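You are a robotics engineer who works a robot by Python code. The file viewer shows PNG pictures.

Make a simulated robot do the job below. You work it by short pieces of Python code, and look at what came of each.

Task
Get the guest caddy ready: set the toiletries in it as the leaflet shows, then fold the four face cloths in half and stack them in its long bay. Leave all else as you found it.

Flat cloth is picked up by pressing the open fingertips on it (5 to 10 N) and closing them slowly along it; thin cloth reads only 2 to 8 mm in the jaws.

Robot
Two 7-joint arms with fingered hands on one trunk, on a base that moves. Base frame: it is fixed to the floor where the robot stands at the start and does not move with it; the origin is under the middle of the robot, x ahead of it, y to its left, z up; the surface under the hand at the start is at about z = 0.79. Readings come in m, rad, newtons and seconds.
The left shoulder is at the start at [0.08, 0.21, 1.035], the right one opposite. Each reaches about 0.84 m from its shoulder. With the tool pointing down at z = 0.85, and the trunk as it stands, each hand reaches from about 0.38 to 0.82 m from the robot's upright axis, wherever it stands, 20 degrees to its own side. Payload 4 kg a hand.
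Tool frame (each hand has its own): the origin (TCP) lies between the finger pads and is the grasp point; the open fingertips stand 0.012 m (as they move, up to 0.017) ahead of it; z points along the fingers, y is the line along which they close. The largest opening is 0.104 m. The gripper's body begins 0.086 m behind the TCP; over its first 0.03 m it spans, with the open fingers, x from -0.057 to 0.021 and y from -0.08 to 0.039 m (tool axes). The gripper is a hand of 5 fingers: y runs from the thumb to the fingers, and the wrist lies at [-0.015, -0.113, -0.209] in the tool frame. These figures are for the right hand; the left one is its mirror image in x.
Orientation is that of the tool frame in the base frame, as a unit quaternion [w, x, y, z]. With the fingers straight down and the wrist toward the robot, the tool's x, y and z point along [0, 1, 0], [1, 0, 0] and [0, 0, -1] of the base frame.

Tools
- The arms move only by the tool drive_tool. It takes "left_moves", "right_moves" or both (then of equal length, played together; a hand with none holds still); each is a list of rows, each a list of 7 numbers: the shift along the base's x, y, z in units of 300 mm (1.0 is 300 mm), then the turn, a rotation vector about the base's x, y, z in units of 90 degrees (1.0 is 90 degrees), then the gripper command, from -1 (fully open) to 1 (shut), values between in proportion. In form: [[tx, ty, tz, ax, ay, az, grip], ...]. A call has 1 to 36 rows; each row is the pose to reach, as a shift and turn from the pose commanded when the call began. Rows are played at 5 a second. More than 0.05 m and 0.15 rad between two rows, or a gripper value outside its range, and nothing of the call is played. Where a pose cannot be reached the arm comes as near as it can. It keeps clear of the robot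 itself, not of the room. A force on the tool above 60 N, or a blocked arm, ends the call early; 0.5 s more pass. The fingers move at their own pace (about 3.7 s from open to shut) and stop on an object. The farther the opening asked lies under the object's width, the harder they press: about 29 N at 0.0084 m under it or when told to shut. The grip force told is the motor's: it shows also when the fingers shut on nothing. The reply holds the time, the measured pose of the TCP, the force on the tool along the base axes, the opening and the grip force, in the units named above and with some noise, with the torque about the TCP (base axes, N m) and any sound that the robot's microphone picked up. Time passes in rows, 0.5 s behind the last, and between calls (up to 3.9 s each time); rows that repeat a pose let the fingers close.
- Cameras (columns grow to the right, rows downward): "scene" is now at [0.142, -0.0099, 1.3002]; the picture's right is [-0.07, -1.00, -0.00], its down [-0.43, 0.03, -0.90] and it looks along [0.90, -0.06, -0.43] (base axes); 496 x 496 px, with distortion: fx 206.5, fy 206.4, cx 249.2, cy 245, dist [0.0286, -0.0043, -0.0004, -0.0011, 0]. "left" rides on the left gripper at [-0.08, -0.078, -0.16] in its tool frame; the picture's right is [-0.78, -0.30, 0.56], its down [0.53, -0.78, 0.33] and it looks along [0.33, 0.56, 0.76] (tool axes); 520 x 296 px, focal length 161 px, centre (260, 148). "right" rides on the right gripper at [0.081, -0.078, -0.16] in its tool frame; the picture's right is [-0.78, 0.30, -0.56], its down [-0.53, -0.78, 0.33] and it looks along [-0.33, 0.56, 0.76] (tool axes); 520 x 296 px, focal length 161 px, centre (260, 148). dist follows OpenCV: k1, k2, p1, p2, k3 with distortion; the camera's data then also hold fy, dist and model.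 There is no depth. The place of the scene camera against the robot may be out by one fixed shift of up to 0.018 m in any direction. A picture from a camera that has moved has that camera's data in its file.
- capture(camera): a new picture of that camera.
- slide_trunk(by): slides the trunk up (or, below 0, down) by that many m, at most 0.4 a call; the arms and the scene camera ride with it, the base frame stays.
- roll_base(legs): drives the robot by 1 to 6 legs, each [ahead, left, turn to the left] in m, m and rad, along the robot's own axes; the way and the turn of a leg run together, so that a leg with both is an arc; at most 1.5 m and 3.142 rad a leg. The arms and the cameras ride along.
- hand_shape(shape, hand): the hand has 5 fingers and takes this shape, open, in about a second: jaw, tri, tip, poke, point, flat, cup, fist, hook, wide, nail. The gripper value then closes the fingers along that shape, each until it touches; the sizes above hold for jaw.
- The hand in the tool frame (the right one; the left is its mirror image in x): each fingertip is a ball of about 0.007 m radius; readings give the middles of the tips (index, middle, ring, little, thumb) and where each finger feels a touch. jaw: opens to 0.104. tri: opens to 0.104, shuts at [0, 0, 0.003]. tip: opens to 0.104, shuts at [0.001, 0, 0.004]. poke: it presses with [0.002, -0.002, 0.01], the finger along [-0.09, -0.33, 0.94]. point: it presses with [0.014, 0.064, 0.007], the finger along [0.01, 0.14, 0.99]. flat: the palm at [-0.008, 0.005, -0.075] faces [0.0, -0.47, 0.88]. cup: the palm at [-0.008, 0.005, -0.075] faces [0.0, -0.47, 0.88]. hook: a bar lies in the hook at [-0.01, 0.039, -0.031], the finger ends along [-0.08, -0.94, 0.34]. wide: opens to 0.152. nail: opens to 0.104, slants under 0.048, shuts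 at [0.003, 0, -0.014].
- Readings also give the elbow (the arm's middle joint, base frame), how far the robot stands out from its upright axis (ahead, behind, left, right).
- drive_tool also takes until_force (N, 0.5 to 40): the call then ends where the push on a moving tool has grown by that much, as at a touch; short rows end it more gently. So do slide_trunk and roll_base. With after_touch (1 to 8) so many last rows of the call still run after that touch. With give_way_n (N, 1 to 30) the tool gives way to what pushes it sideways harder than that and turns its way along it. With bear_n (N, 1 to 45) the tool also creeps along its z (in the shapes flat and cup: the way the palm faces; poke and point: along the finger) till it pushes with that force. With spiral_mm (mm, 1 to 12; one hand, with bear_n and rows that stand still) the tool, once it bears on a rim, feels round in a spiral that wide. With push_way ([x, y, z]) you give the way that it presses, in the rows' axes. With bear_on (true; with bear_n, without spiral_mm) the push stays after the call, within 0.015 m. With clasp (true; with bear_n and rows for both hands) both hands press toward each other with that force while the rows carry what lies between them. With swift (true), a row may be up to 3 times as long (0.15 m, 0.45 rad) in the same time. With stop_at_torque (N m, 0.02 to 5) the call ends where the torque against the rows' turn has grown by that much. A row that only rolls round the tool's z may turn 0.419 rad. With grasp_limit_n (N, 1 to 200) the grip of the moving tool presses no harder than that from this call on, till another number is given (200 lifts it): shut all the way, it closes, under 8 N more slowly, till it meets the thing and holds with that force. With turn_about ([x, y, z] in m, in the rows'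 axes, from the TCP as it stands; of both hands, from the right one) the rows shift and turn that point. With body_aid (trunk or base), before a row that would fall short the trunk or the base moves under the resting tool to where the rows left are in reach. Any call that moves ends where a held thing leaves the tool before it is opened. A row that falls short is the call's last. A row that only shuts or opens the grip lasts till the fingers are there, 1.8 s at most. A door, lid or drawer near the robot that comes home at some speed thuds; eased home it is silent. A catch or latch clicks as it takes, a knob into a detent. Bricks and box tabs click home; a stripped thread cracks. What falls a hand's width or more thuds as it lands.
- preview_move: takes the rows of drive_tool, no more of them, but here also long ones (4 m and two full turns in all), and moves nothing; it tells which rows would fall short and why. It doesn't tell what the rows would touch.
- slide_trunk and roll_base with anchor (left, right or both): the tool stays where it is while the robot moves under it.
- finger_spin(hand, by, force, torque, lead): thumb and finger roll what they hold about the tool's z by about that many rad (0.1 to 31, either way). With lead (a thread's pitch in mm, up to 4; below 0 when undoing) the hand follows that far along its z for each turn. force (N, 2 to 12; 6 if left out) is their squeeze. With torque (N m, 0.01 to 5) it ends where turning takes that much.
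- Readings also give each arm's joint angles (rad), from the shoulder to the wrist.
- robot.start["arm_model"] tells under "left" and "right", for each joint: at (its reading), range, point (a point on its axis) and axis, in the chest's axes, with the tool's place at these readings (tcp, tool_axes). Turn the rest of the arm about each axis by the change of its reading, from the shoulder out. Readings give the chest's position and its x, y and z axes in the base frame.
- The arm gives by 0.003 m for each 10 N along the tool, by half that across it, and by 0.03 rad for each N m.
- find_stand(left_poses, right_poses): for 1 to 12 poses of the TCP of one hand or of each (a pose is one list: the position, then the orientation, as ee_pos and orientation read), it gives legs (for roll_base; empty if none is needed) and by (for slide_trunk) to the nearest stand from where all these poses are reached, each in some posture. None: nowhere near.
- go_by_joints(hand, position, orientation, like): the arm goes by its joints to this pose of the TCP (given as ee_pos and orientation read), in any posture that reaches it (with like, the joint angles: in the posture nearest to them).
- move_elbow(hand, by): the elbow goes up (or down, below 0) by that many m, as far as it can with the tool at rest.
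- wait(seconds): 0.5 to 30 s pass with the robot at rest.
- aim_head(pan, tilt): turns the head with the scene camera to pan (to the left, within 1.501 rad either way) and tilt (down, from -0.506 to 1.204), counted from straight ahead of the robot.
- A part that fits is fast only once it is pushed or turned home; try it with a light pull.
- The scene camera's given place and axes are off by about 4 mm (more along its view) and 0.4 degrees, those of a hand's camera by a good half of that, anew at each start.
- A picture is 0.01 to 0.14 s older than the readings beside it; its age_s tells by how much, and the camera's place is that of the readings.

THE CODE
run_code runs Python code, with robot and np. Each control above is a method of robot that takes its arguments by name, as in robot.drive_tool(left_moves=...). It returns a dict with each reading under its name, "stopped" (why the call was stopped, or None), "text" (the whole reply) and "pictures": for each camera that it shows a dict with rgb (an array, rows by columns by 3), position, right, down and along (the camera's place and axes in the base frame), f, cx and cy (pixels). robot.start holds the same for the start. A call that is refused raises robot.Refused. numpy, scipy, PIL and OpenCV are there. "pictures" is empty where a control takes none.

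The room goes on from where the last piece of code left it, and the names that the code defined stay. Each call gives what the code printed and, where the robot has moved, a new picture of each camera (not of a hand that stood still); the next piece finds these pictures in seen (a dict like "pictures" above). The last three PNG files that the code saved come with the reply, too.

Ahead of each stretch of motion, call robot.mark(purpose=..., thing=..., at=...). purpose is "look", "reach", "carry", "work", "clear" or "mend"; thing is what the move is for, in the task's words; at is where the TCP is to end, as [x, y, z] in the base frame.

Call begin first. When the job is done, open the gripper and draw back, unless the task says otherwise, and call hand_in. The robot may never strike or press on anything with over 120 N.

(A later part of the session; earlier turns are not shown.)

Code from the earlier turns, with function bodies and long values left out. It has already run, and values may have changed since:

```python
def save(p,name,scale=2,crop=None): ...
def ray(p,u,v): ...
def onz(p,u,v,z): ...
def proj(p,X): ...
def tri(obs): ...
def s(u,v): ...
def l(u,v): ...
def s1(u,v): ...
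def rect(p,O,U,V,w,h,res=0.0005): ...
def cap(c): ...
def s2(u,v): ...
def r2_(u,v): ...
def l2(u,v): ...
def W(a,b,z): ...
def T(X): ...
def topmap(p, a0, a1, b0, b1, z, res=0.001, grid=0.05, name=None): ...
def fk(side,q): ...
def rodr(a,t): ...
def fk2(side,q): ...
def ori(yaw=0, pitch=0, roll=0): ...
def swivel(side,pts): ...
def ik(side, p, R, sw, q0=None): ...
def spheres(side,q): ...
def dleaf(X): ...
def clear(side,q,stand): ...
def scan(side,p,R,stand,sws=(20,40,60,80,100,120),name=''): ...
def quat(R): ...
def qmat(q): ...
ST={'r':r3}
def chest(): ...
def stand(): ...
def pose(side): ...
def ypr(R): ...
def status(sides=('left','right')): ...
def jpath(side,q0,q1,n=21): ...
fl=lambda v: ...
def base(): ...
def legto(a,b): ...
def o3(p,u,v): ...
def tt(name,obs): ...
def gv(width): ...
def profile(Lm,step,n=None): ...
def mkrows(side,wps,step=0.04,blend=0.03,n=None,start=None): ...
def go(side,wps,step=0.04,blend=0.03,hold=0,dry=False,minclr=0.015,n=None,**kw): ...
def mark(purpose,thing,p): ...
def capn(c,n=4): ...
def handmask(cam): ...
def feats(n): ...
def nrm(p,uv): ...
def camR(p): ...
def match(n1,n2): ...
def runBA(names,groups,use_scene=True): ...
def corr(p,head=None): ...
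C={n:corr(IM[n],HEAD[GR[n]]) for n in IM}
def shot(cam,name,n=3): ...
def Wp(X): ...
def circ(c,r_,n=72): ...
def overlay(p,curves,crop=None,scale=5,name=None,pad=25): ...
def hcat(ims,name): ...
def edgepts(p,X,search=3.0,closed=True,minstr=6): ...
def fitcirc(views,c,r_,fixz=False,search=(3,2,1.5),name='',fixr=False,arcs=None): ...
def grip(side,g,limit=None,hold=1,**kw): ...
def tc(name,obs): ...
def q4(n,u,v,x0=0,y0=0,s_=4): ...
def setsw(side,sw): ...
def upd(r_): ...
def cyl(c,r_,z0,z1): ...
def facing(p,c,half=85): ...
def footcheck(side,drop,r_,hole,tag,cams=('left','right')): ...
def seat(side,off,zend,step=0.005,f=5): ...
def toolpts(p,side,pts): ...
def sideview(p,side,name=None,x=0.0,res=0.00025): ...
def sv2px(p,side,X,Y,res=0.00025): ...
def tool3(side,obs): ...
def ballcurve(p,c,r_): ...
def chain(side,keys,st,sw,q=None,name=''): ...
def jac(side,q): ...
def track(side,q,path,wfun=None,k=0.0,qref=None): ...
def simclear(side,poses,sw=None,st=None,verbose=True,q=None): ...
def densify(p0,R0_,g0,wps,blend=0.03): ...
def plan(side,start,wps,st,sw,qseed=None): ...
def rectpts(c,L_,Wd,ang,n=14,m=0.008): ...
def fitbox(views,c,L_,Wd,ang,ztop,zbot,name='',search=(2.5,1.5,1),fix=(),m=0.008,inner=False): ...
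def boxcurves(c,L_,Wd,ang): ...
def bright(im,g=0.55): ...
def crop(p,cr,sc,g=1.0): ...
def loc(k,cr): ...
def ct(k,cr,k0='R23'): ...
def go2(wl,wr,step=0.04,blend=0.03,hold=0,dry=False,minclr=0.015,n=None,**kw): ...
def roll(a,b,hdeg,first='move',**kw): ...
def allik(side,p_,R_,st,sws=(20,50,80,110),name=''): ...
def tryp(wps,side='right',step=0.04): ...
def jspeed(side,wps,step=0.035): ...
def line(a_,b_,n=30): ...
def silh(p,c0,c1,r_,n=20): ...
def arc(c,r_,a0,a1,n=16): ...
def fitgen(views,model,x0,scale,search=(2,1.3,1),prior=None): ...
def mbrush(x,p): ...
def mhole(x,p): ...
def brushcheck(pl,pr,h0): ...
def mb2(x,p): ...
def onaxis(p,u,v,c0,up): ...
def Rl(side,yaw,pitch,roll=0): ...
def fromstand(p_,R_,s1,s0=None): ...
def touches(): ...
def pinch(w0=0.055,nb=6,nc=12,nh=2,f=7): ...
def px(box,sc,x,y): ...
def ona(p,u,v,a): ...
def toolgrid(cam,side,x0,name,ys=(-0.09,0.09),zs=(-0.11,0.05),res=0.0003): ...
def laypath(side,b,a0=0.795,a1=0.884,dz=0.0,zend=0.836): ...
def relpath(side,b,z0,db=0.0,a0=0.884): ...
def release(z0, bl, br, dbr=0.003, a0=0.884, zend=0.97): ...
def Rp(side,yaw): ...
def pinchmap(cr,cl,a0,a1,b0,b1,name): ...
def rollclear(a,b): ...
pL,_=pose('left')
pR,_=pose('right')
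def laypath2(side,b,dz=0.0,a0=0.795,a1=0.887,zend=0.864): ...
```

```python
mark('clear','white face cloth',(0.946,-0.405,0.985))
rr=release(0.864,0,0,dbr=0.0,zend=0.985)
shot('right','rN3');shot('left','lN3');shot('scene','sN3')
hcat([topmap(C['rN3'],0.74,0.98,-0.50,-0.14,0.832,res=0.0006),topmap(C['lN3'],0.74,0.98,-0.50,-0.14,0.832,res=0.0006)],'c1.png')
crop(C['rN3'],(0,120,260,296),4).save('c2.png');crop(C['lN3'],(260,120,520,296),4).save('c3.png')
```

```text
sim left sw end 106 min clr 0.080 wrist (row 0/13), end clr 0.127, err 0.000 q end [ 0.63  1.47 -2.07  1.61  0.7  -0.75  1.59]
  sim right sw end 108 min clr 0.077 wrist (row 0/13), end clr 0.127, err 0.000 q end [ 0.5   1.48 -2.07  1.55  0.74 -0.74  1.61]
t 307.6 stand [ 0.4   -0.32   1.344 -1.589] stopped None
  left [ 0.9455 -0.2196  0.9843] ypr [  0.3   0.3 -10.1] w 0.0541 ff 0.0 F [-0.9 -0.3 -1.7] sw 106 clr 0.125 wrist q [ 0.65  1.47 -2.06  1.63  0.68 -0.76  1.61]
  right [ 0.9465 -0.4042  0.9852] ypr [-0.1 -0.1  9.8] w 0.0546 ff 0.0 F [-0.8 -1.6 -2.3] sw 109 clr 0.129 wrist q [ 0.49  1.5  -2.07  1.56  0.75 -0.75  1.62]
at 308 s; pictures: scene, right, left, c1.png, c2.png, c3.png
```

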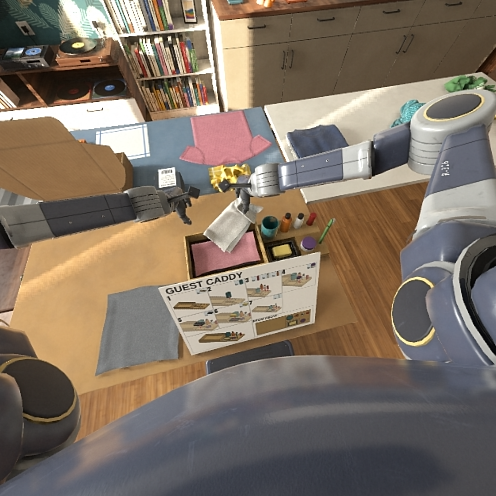

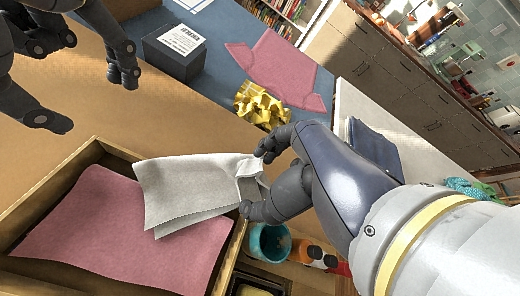

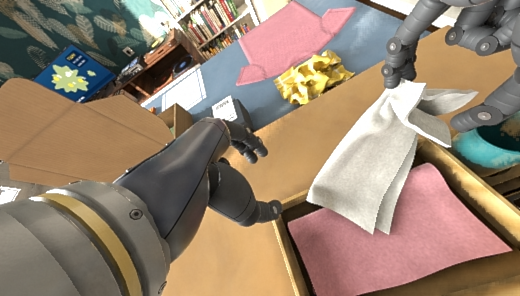

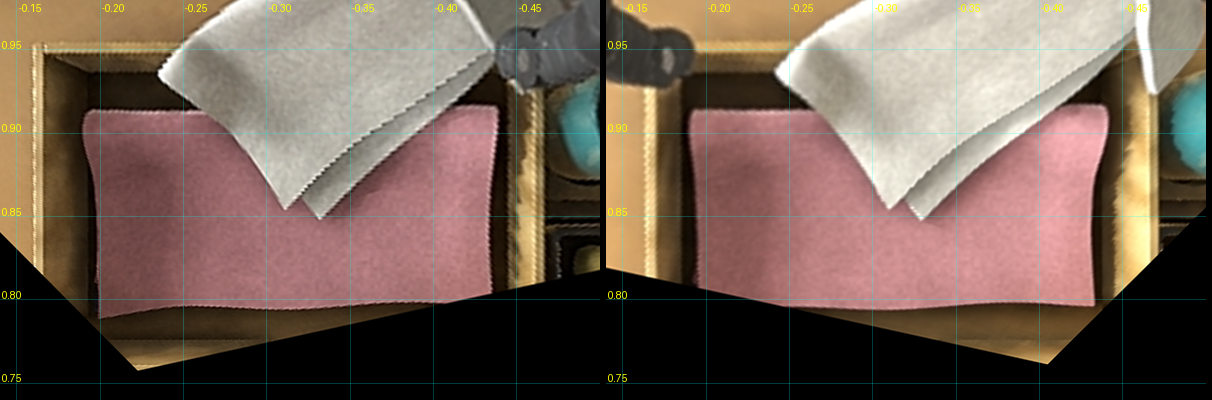

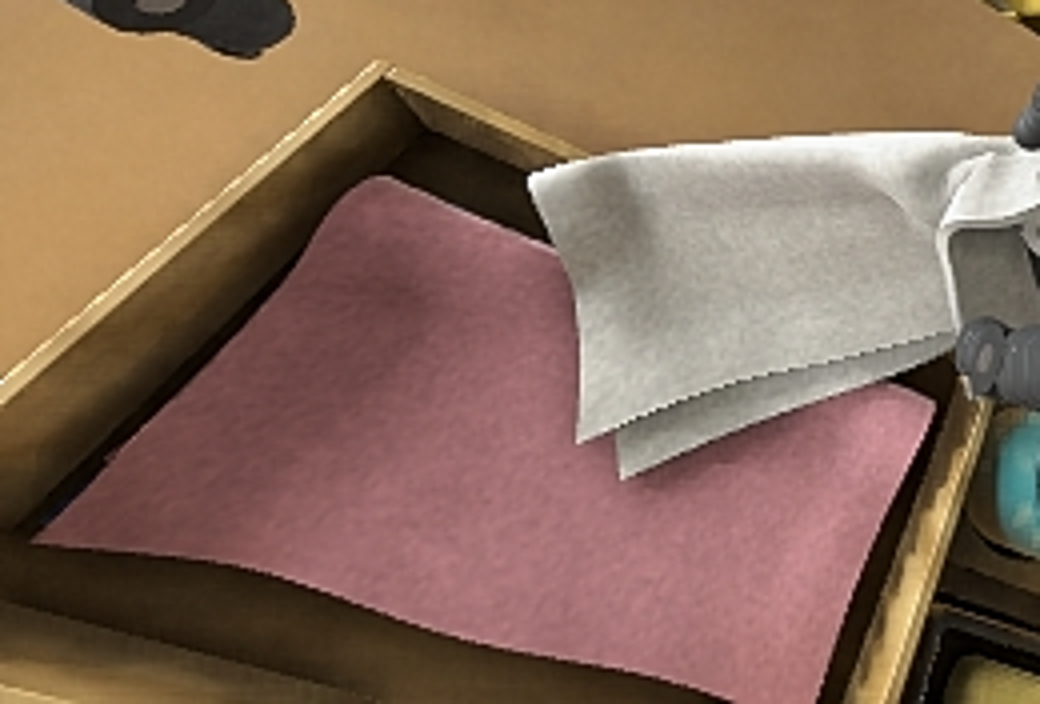

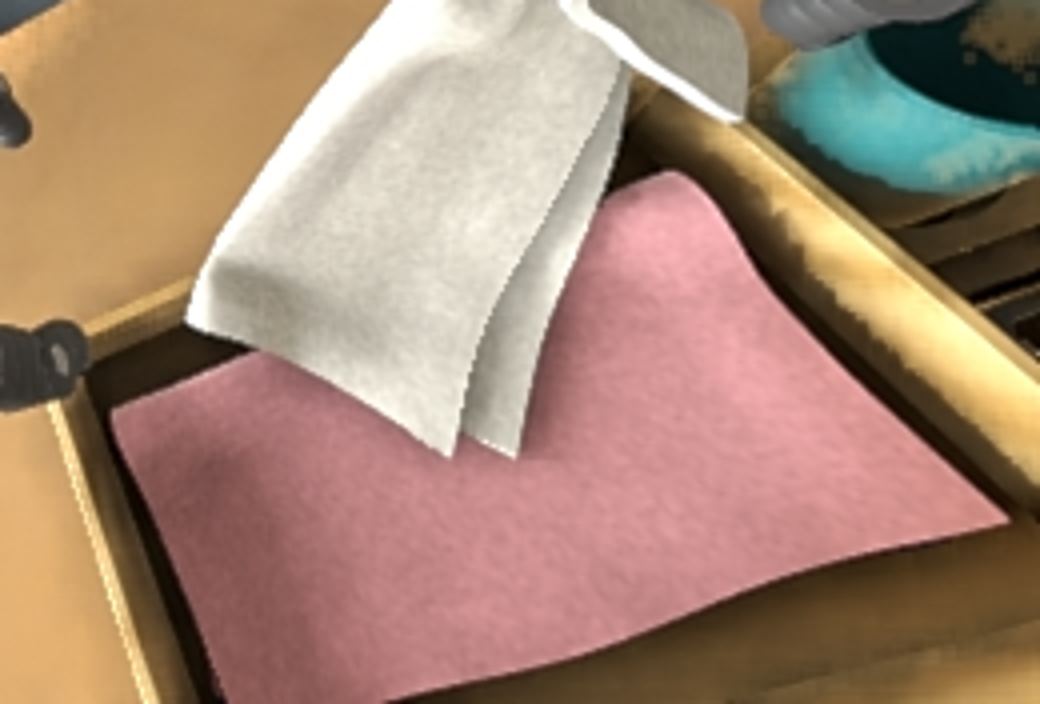

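```python
shot('right','rS',n=5);shot('left','lS',n=5);shot('scene','sS',n=5)
crop(C['rS'],(215,110,315,230),9,1.1).save('c1.png');crop(C['lS'],(360,30,490,160),8,1.3).save('c2.png');crop(C['sS'],(180,170,290,280),9,1.0).save('c3.png')
print({k:v for k,v in ST['r'].items() if k.startswith('right')})
```

```text
{'right_ee_pos': [0.7927, -0.6564, 0.9852], 'right_orientation': [-0.052, 0.799, 0.595, 0.068], 'right_contact_force': [-1.2, -1.3, -2.3], 'right_ft_torque': [0.23, -0.36, -0.01], 'right_width': 0.0546, 'right_finger_force': 0.0, 'right_shape': 'tri', 'right_fingertips': [[0.0087, 0.0348, 0.0044], [-0.0096, 0.0336, 0.004], [-0.0252, -0.0075, -0.0548], [-0.0358, -0.0092, -0.0617], [-0.0013, -0.0348, 0.003]], 'right_joint angles': [0.489, 1.503, -2.072, 1.559, 0.747, -0.75, 1.62], 'right_elbow': [0.495, -0.872, 1.333], "right joints allow a turn about the tool's z of": [2.443, -0.698]}
at 309 s; pictures: c1.png, c2.png, c3.png
```

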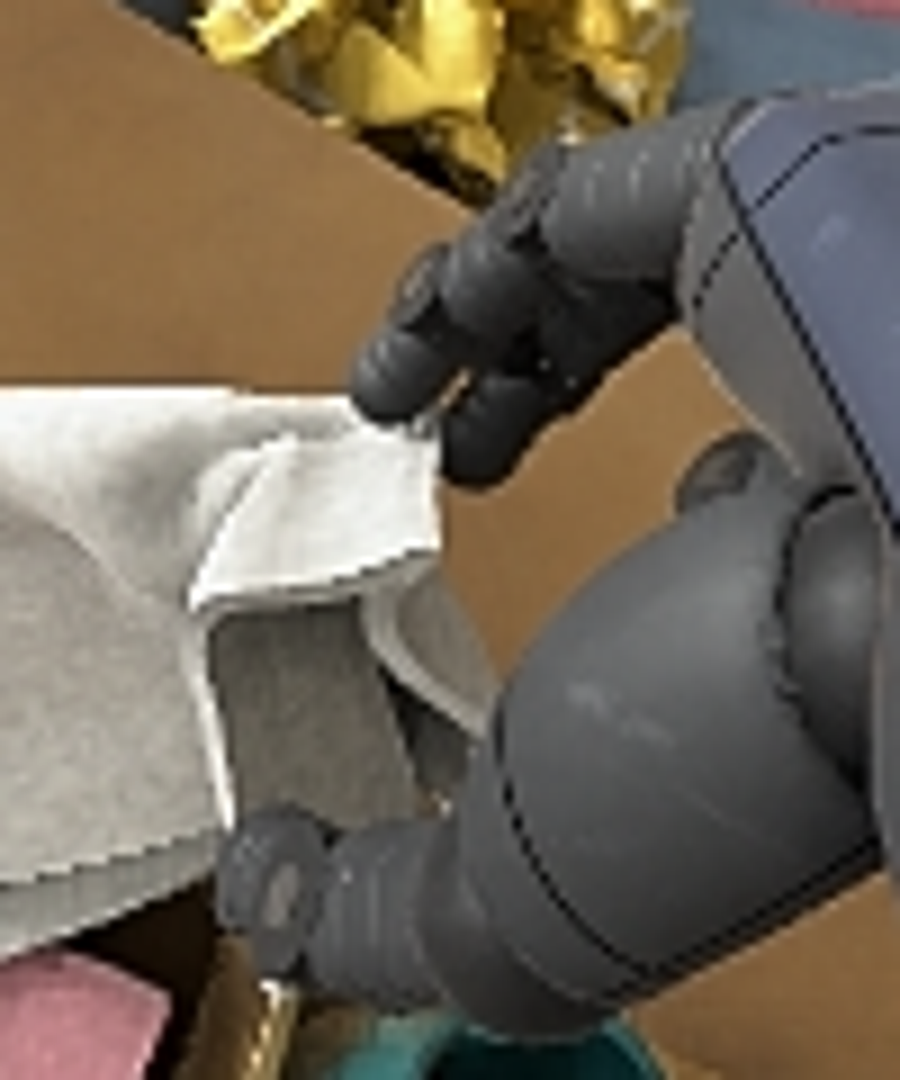

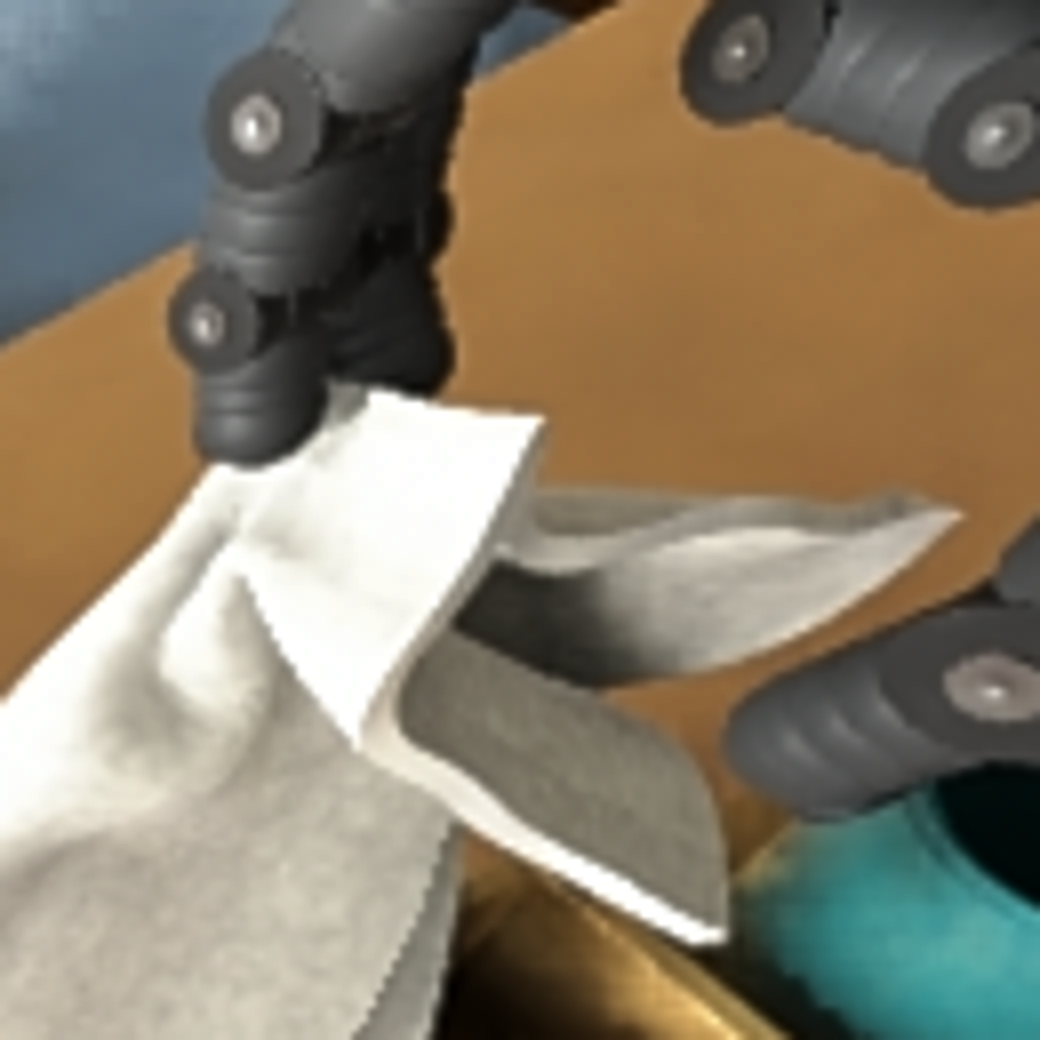

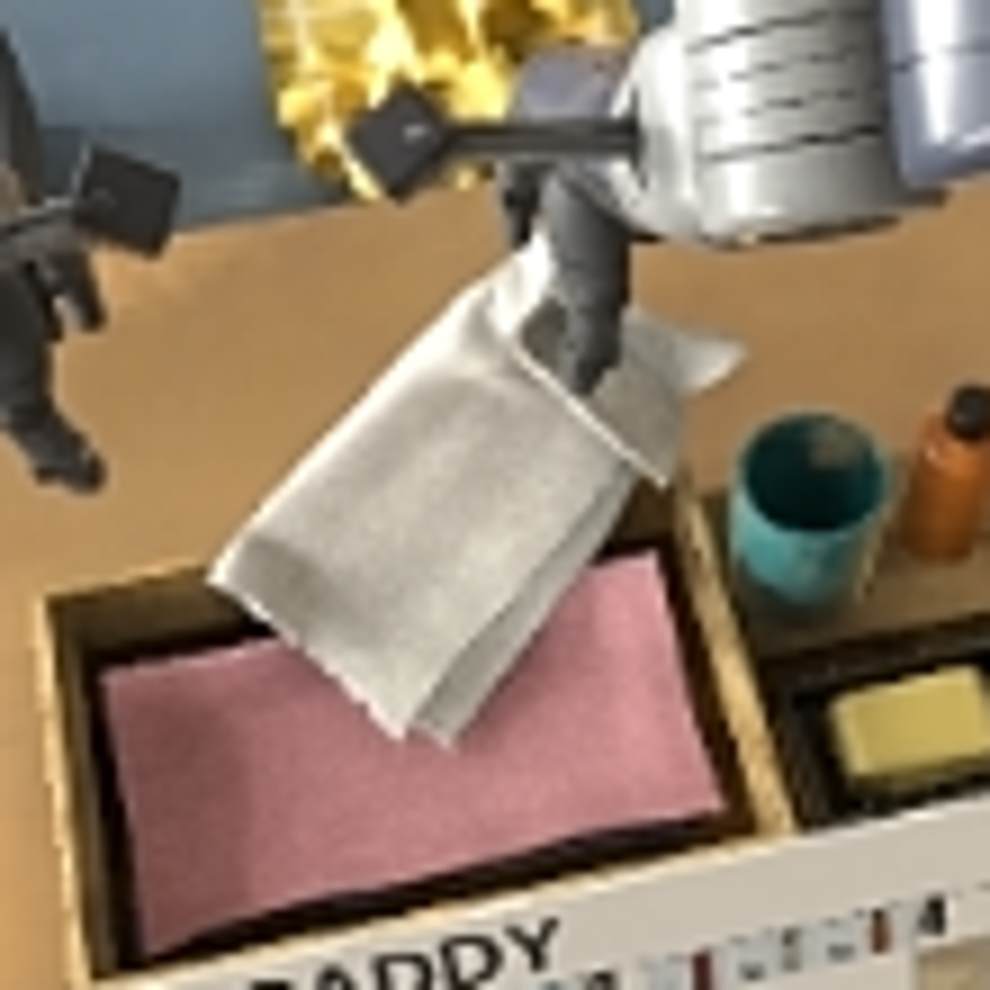

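```python
R_,L_,S_=C['rS'],C['lS'],C['sS']
r4=lambda x,y:px((0,120),4,x,y);l4=lambda x,y:px((260,120),4,x,y);s9=lambda x,y:px((180,170),9,x,y)
Fc=tc('fold corner',[(R_,*r4(530,177)),(L_,*l4(187,322)),(S_,*s9(210,582))])
T1=tc('top corner',[(R_,*r4(578,443)),(L_,*l4(452,458)),(S_,*s9(405,743))])
T2=tc('bot corner',[(R_,*r4(622,480)),(L_,*l4(518,458)),(S_,*s9(450,748))])
tc('side mid',[(R_,*r4(568,270)),(L_,*l4(265,350))])
T3=tc('top right corner',[(L_,*px((360,30),8,725,940)),(S_,*s9(665,487))])
T4=tc('bot right corner',[(L_,*px((360,30),8,962,515)),(S_,*s9(748,352))])
T5=tc('fold right end',[(L_,*px((360,30),8,543,420)),(R_,*px((215,110),9,440,548))])
p,R=pose('right');tips=[p+R@np.array(t) for t in ST['r']['right_fingertips']];print(np.round(tips,4))
# fold silhouette: intersect scene silhouette rays with the cone of the hand-camera silhouettes
def silpts(cam,pts,cam2,pts2):
    out=[]
    P2=np.array(pts2);tt=np.linspace(0,len(P2)-1,200);U=np.stack([np.interp(tt,np.arange(len(P2)),P2[:,j]) for j in (0,1)],1)
    for u,v in pts:
        best=min((sum(tri([(cam,u,v),(cam2,*w)])[1]),i) for i,w in enumerate(U))
        X,e=tri([(cam,u,v),(cam2,*U[best[1]])]);out.append(T(X));print(np.round(T(X),4),round(best[0]*1000,1))
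    return out
ssil=[s9(*q) for q in [(210,582),(260,515),(330,435),(400,360),(450,305),(500,262),(535,235)]]
rsil=[r4(*q) for q in [(530,177),(590,158),(650,147),(720,140),(800,134),(880,131),(960,133),(1015,138)]]
fold=silpts(R_,rsil,S_,ssil)
```

```text
fold corner    [ 0.9307 -0.2442  0.8583] [0.7 0.6 0.2]
top corner     [ 0.8541 -0.3107  0.8236] [0.9 0.3 0.6]
bot corner     [ 0.8476 -0.3308  0.8227] [0.6 0.6 1.2]
side mid       [ 0.9119 -0.2674  0.8225] [2.6 2.6]
top right corner [ 0.9139 -0.44    0.8899] [0.3 0.3]
bot right corner [ 0.9475 -0.4827  0.926 ] [0.2 0.2]
fold right end [ 0.9577 -0.4097  0.989 ] [0.3 0.3]
[[ 0.9813 -0.395   0.9823]
 [ 0.9801 -0.4131  0.9795]
 [ 0.939  -0.4384  1.0349]
 [ 0.9373 -0.45    1.0399]
 [ 0.9117 -0.4049  0.9821]]
[ 0.9288 -0.2466  0.8643] 0.1
[ 0.9485 -0.2541  0.8492] 0.1
[ 0.9585 -0.2746  0.8656] 0.1
[ 0.9656 -0.3004  0.8893] 0.2
[ 0.9743 -0.3273  0.9101] 0.1
[ 0.9777 -0.3535  0.9376] 0.0
[ 0.9787 -0.3775  0.9624] 0.1
[ 0.9792 -0.3932  0.9759] 0.2
at 309 s; pictures: none, as the robot has not moved
```

```python
_,Rn=pose('right')
mark('mend','white face cloth',(0.86,-0.385,1.075))
rr=go('right',[((0.912,-0.396,1.042),Rn,None),((0.86,-0.385,1.075),Rn,None)],step=0.011,blend=0.03,hold=2)
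shot('right','rS2',n=4);shot('left','lS2',n=4);shot('scene','sS2',n=4)
crop(C['rS2'],(100,100,320,296),5,1.1).save('c1.png');crop(C['lS2'],(300,0,520,296),4,1.2).save('c2.png');crop(C['sS2'],(180,170,290,280),9,1.0).save('c3.png')
```

```text
sim right sw end 108 min clr 0.101 thumb (row 13/14), end clr 0.101, err 0.000 q end [ 0.56  1.7  -1.94  1.97  0.83 -1.    1.77]
t 313.0 stand [ 0.4   -0.32   1.349 -1.594] stopped None
  right [ 0.86   -0.385   1.0756] ypr [-0.1 -0.1  9.8] w 0.0551 ff 0.1 F [ 1.1 -0.5  0. ] sw 108 clr 0.101 thumb q [ 0.56  1.69 -1.93  1.97  0.82 -1.02  1.77]
at 314 s; pictures: scene, right, c1.png, c2.png, c3.png
```

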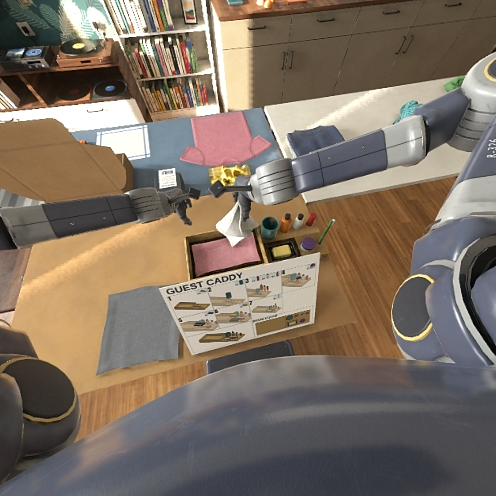

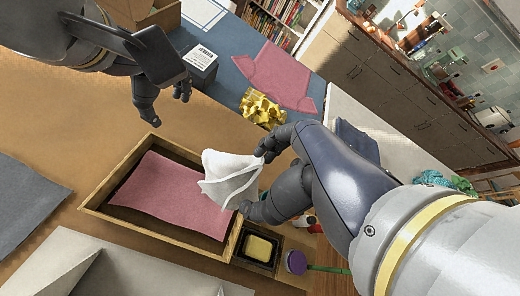

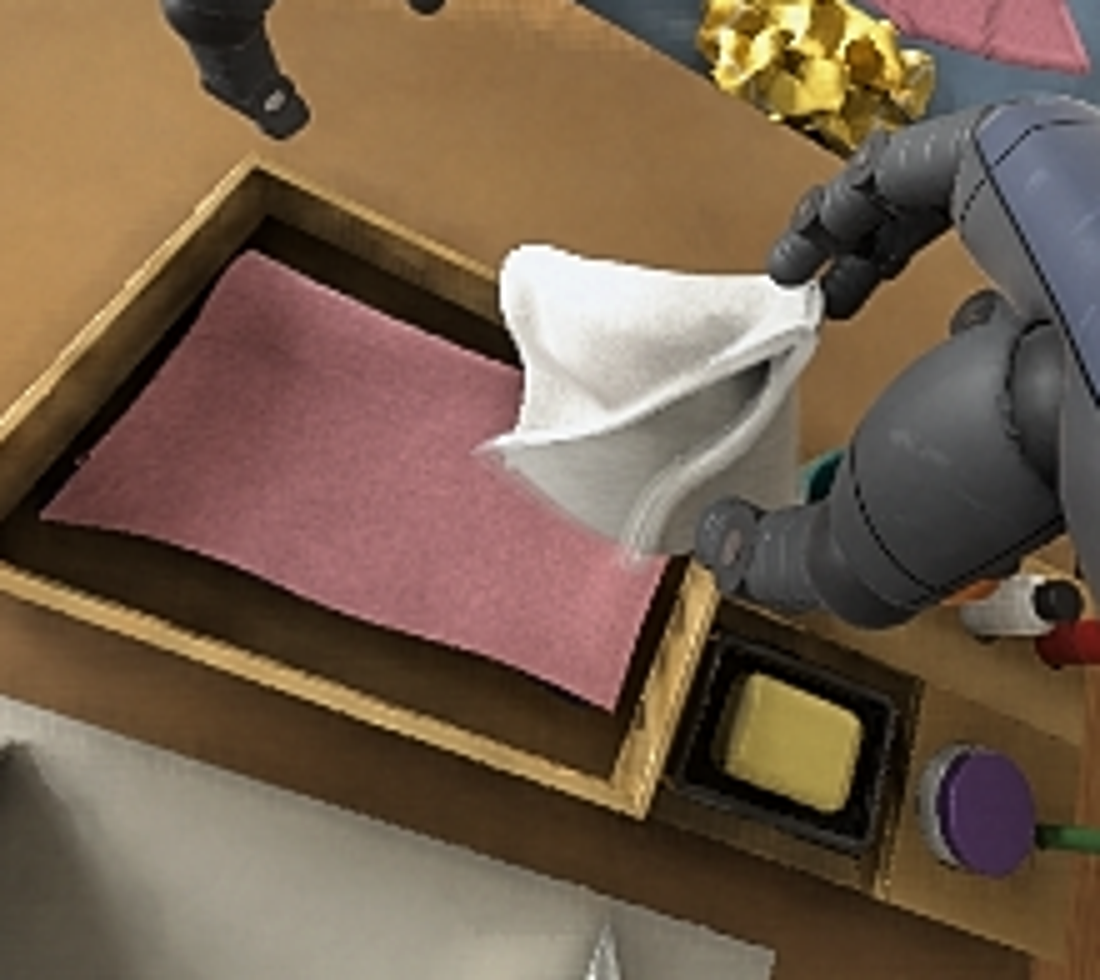

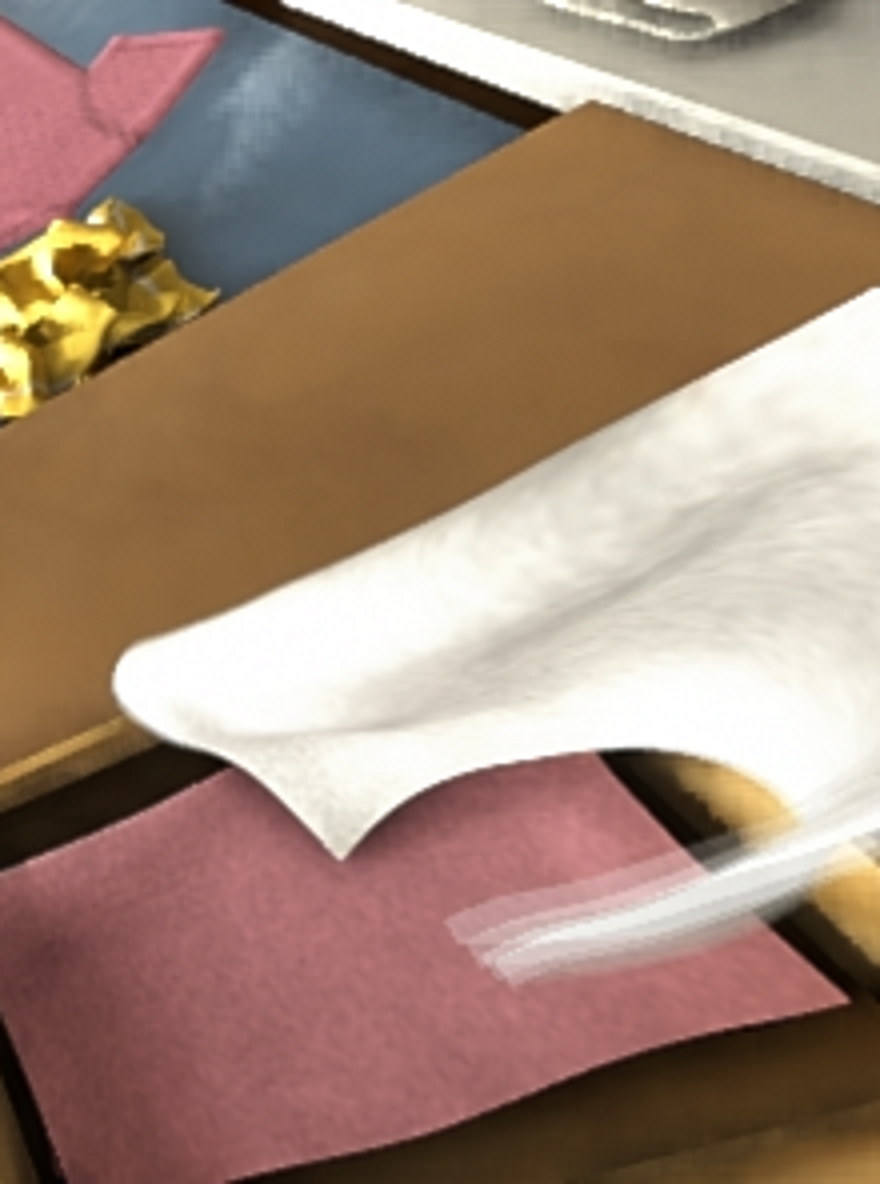

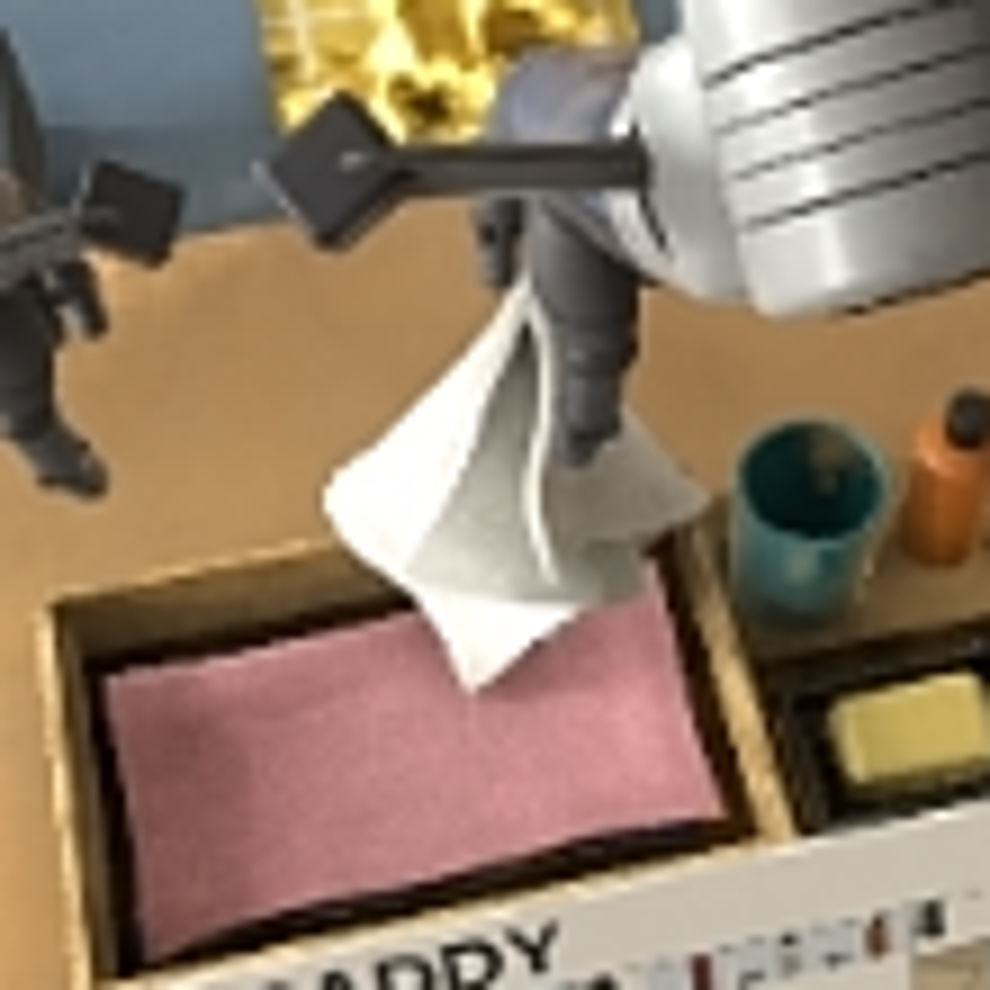

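```python
shot('right','rS3',n=4);shot('left','lS3',n=4);shot('scene','sS3',n=4)
R_,L_,S_=C['rS3'],C['lS3'],C['sS3']
crop(R_,(180,130,280,230),10,1.6).save('c1.png');crop(L_,(310,60,520,270),5,2.0).save('c2.png');crop(S_,(205,190,270,255),15,1.6).save('c3.png')
print(T(R_['position']),T(L_['position']),T(S_['position']))
```

```text
[ 0.7824 -0.3326  1.2474] [ 0.8676 -0.2712  1.1537] [ 0.5038 -0.3294  1.5539]
at 315 s; pictures: c1.png, c2.png, c3.png
```

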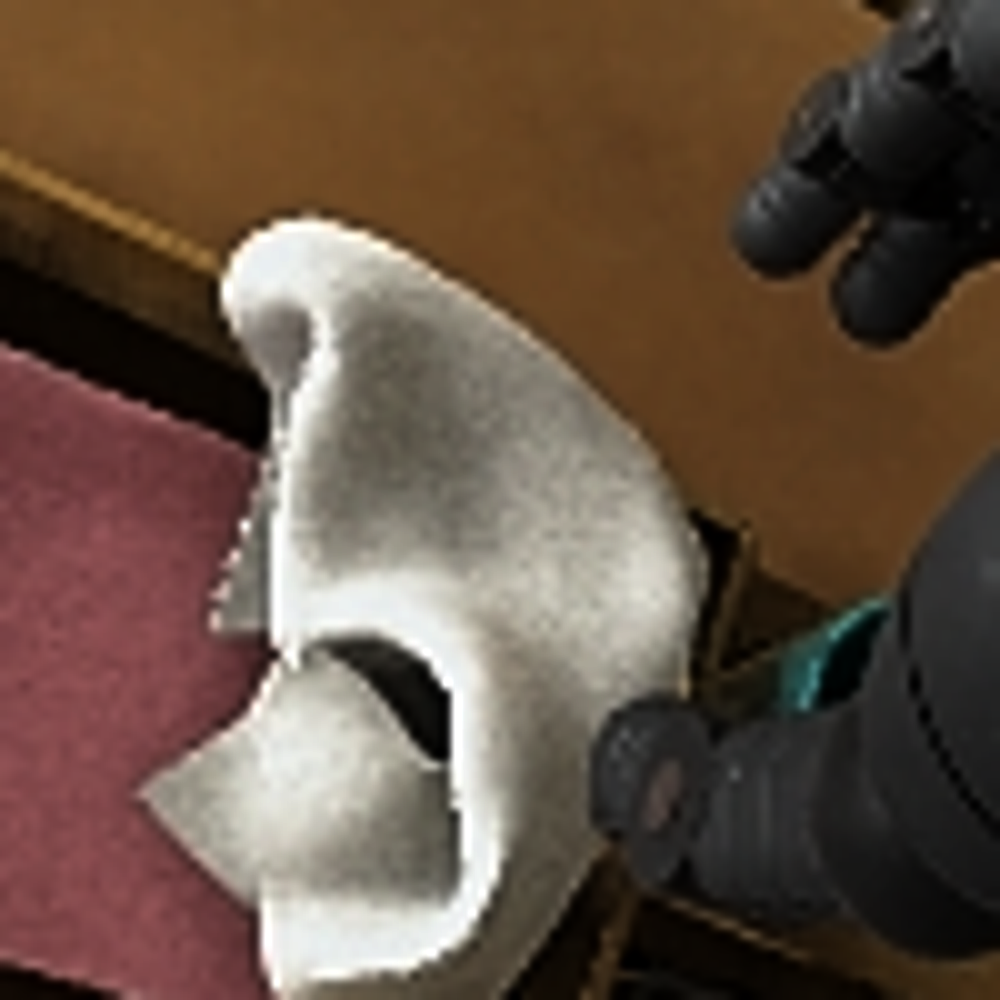

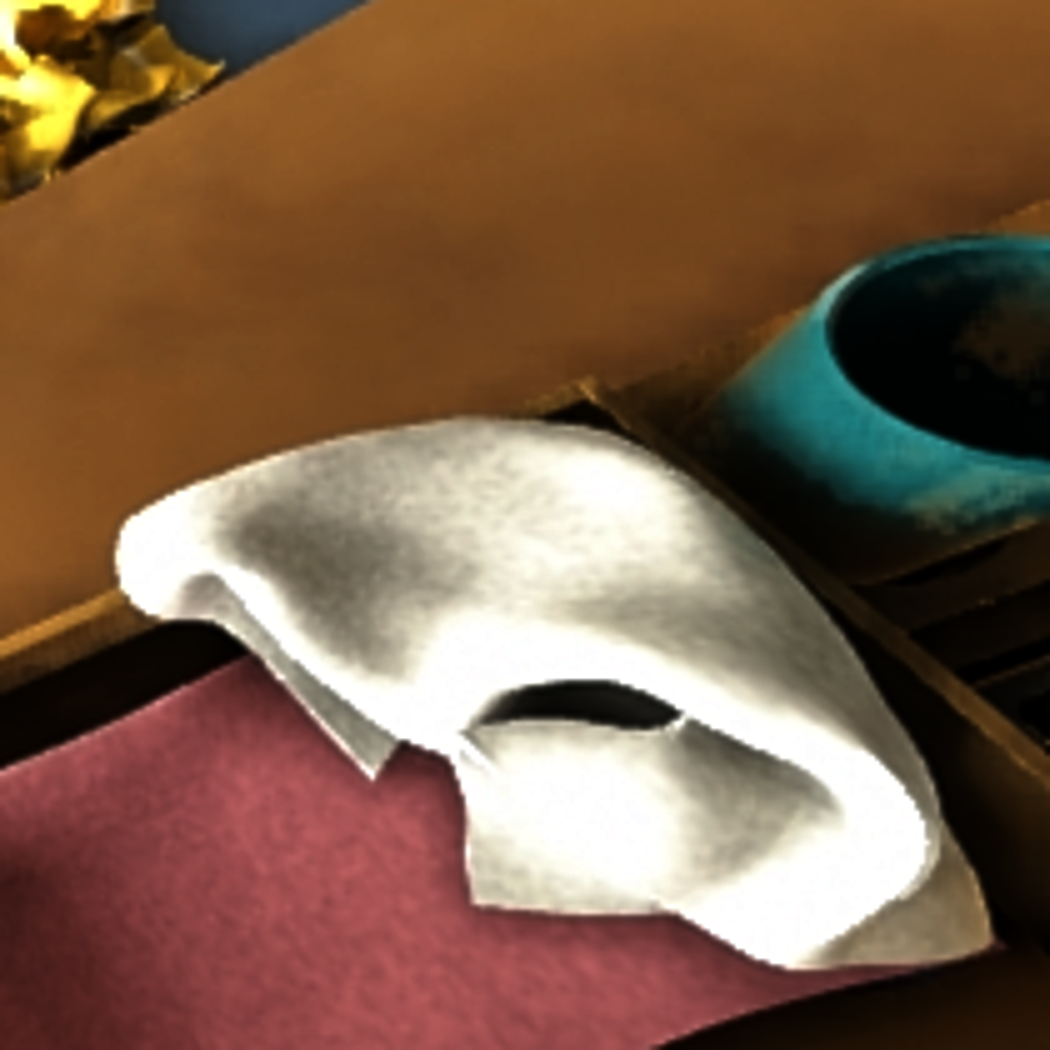

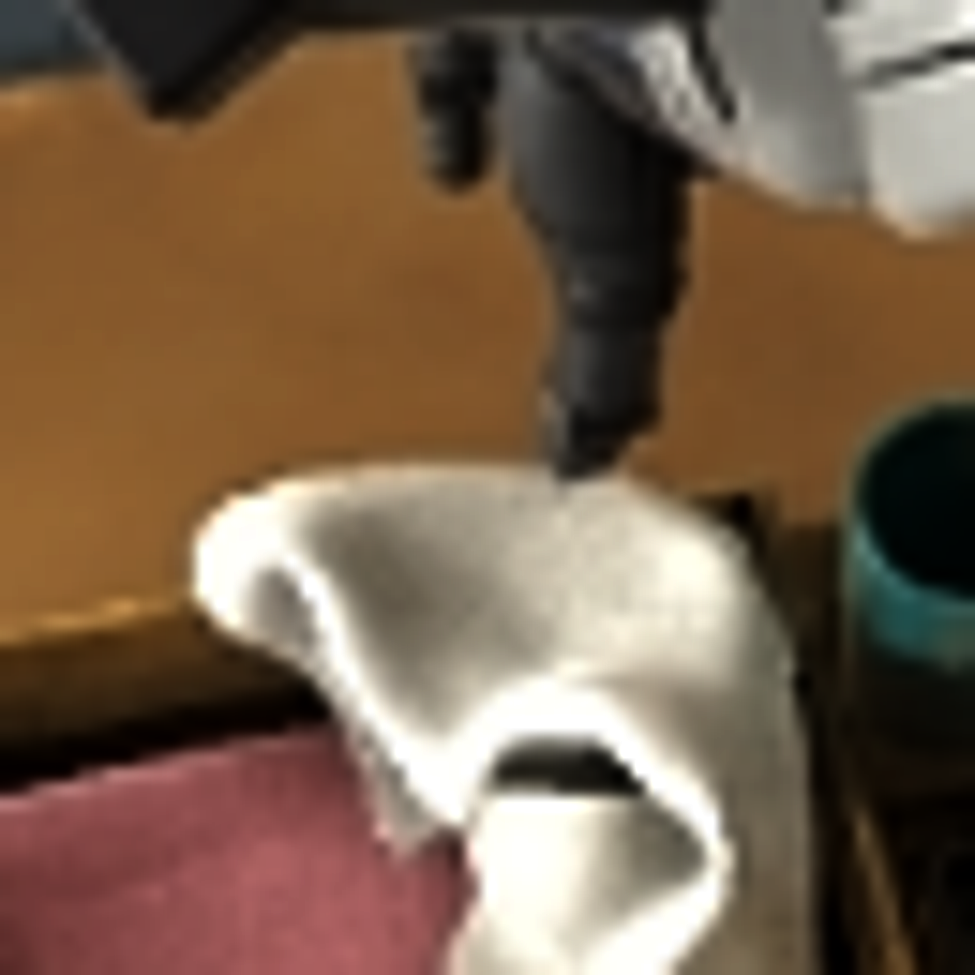

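```python
shot('right','rS4',n=5);shot('left','lS4',n=5);shot('scene','sS4',n=5)
R_,L_,S_=C['rS4'],C['lS4'],C['sS4']
crop(R_,(160,140,280,260),9,1.25).save('c1.png');crop(L_,(310,120,520,280),6,1.5).save('c2.png');crop(S_,(185,205,300,285),10,1.2).save('c3.png')
```

```text
at 315 s; pictures: c1.png, c2.png, c3.png
```

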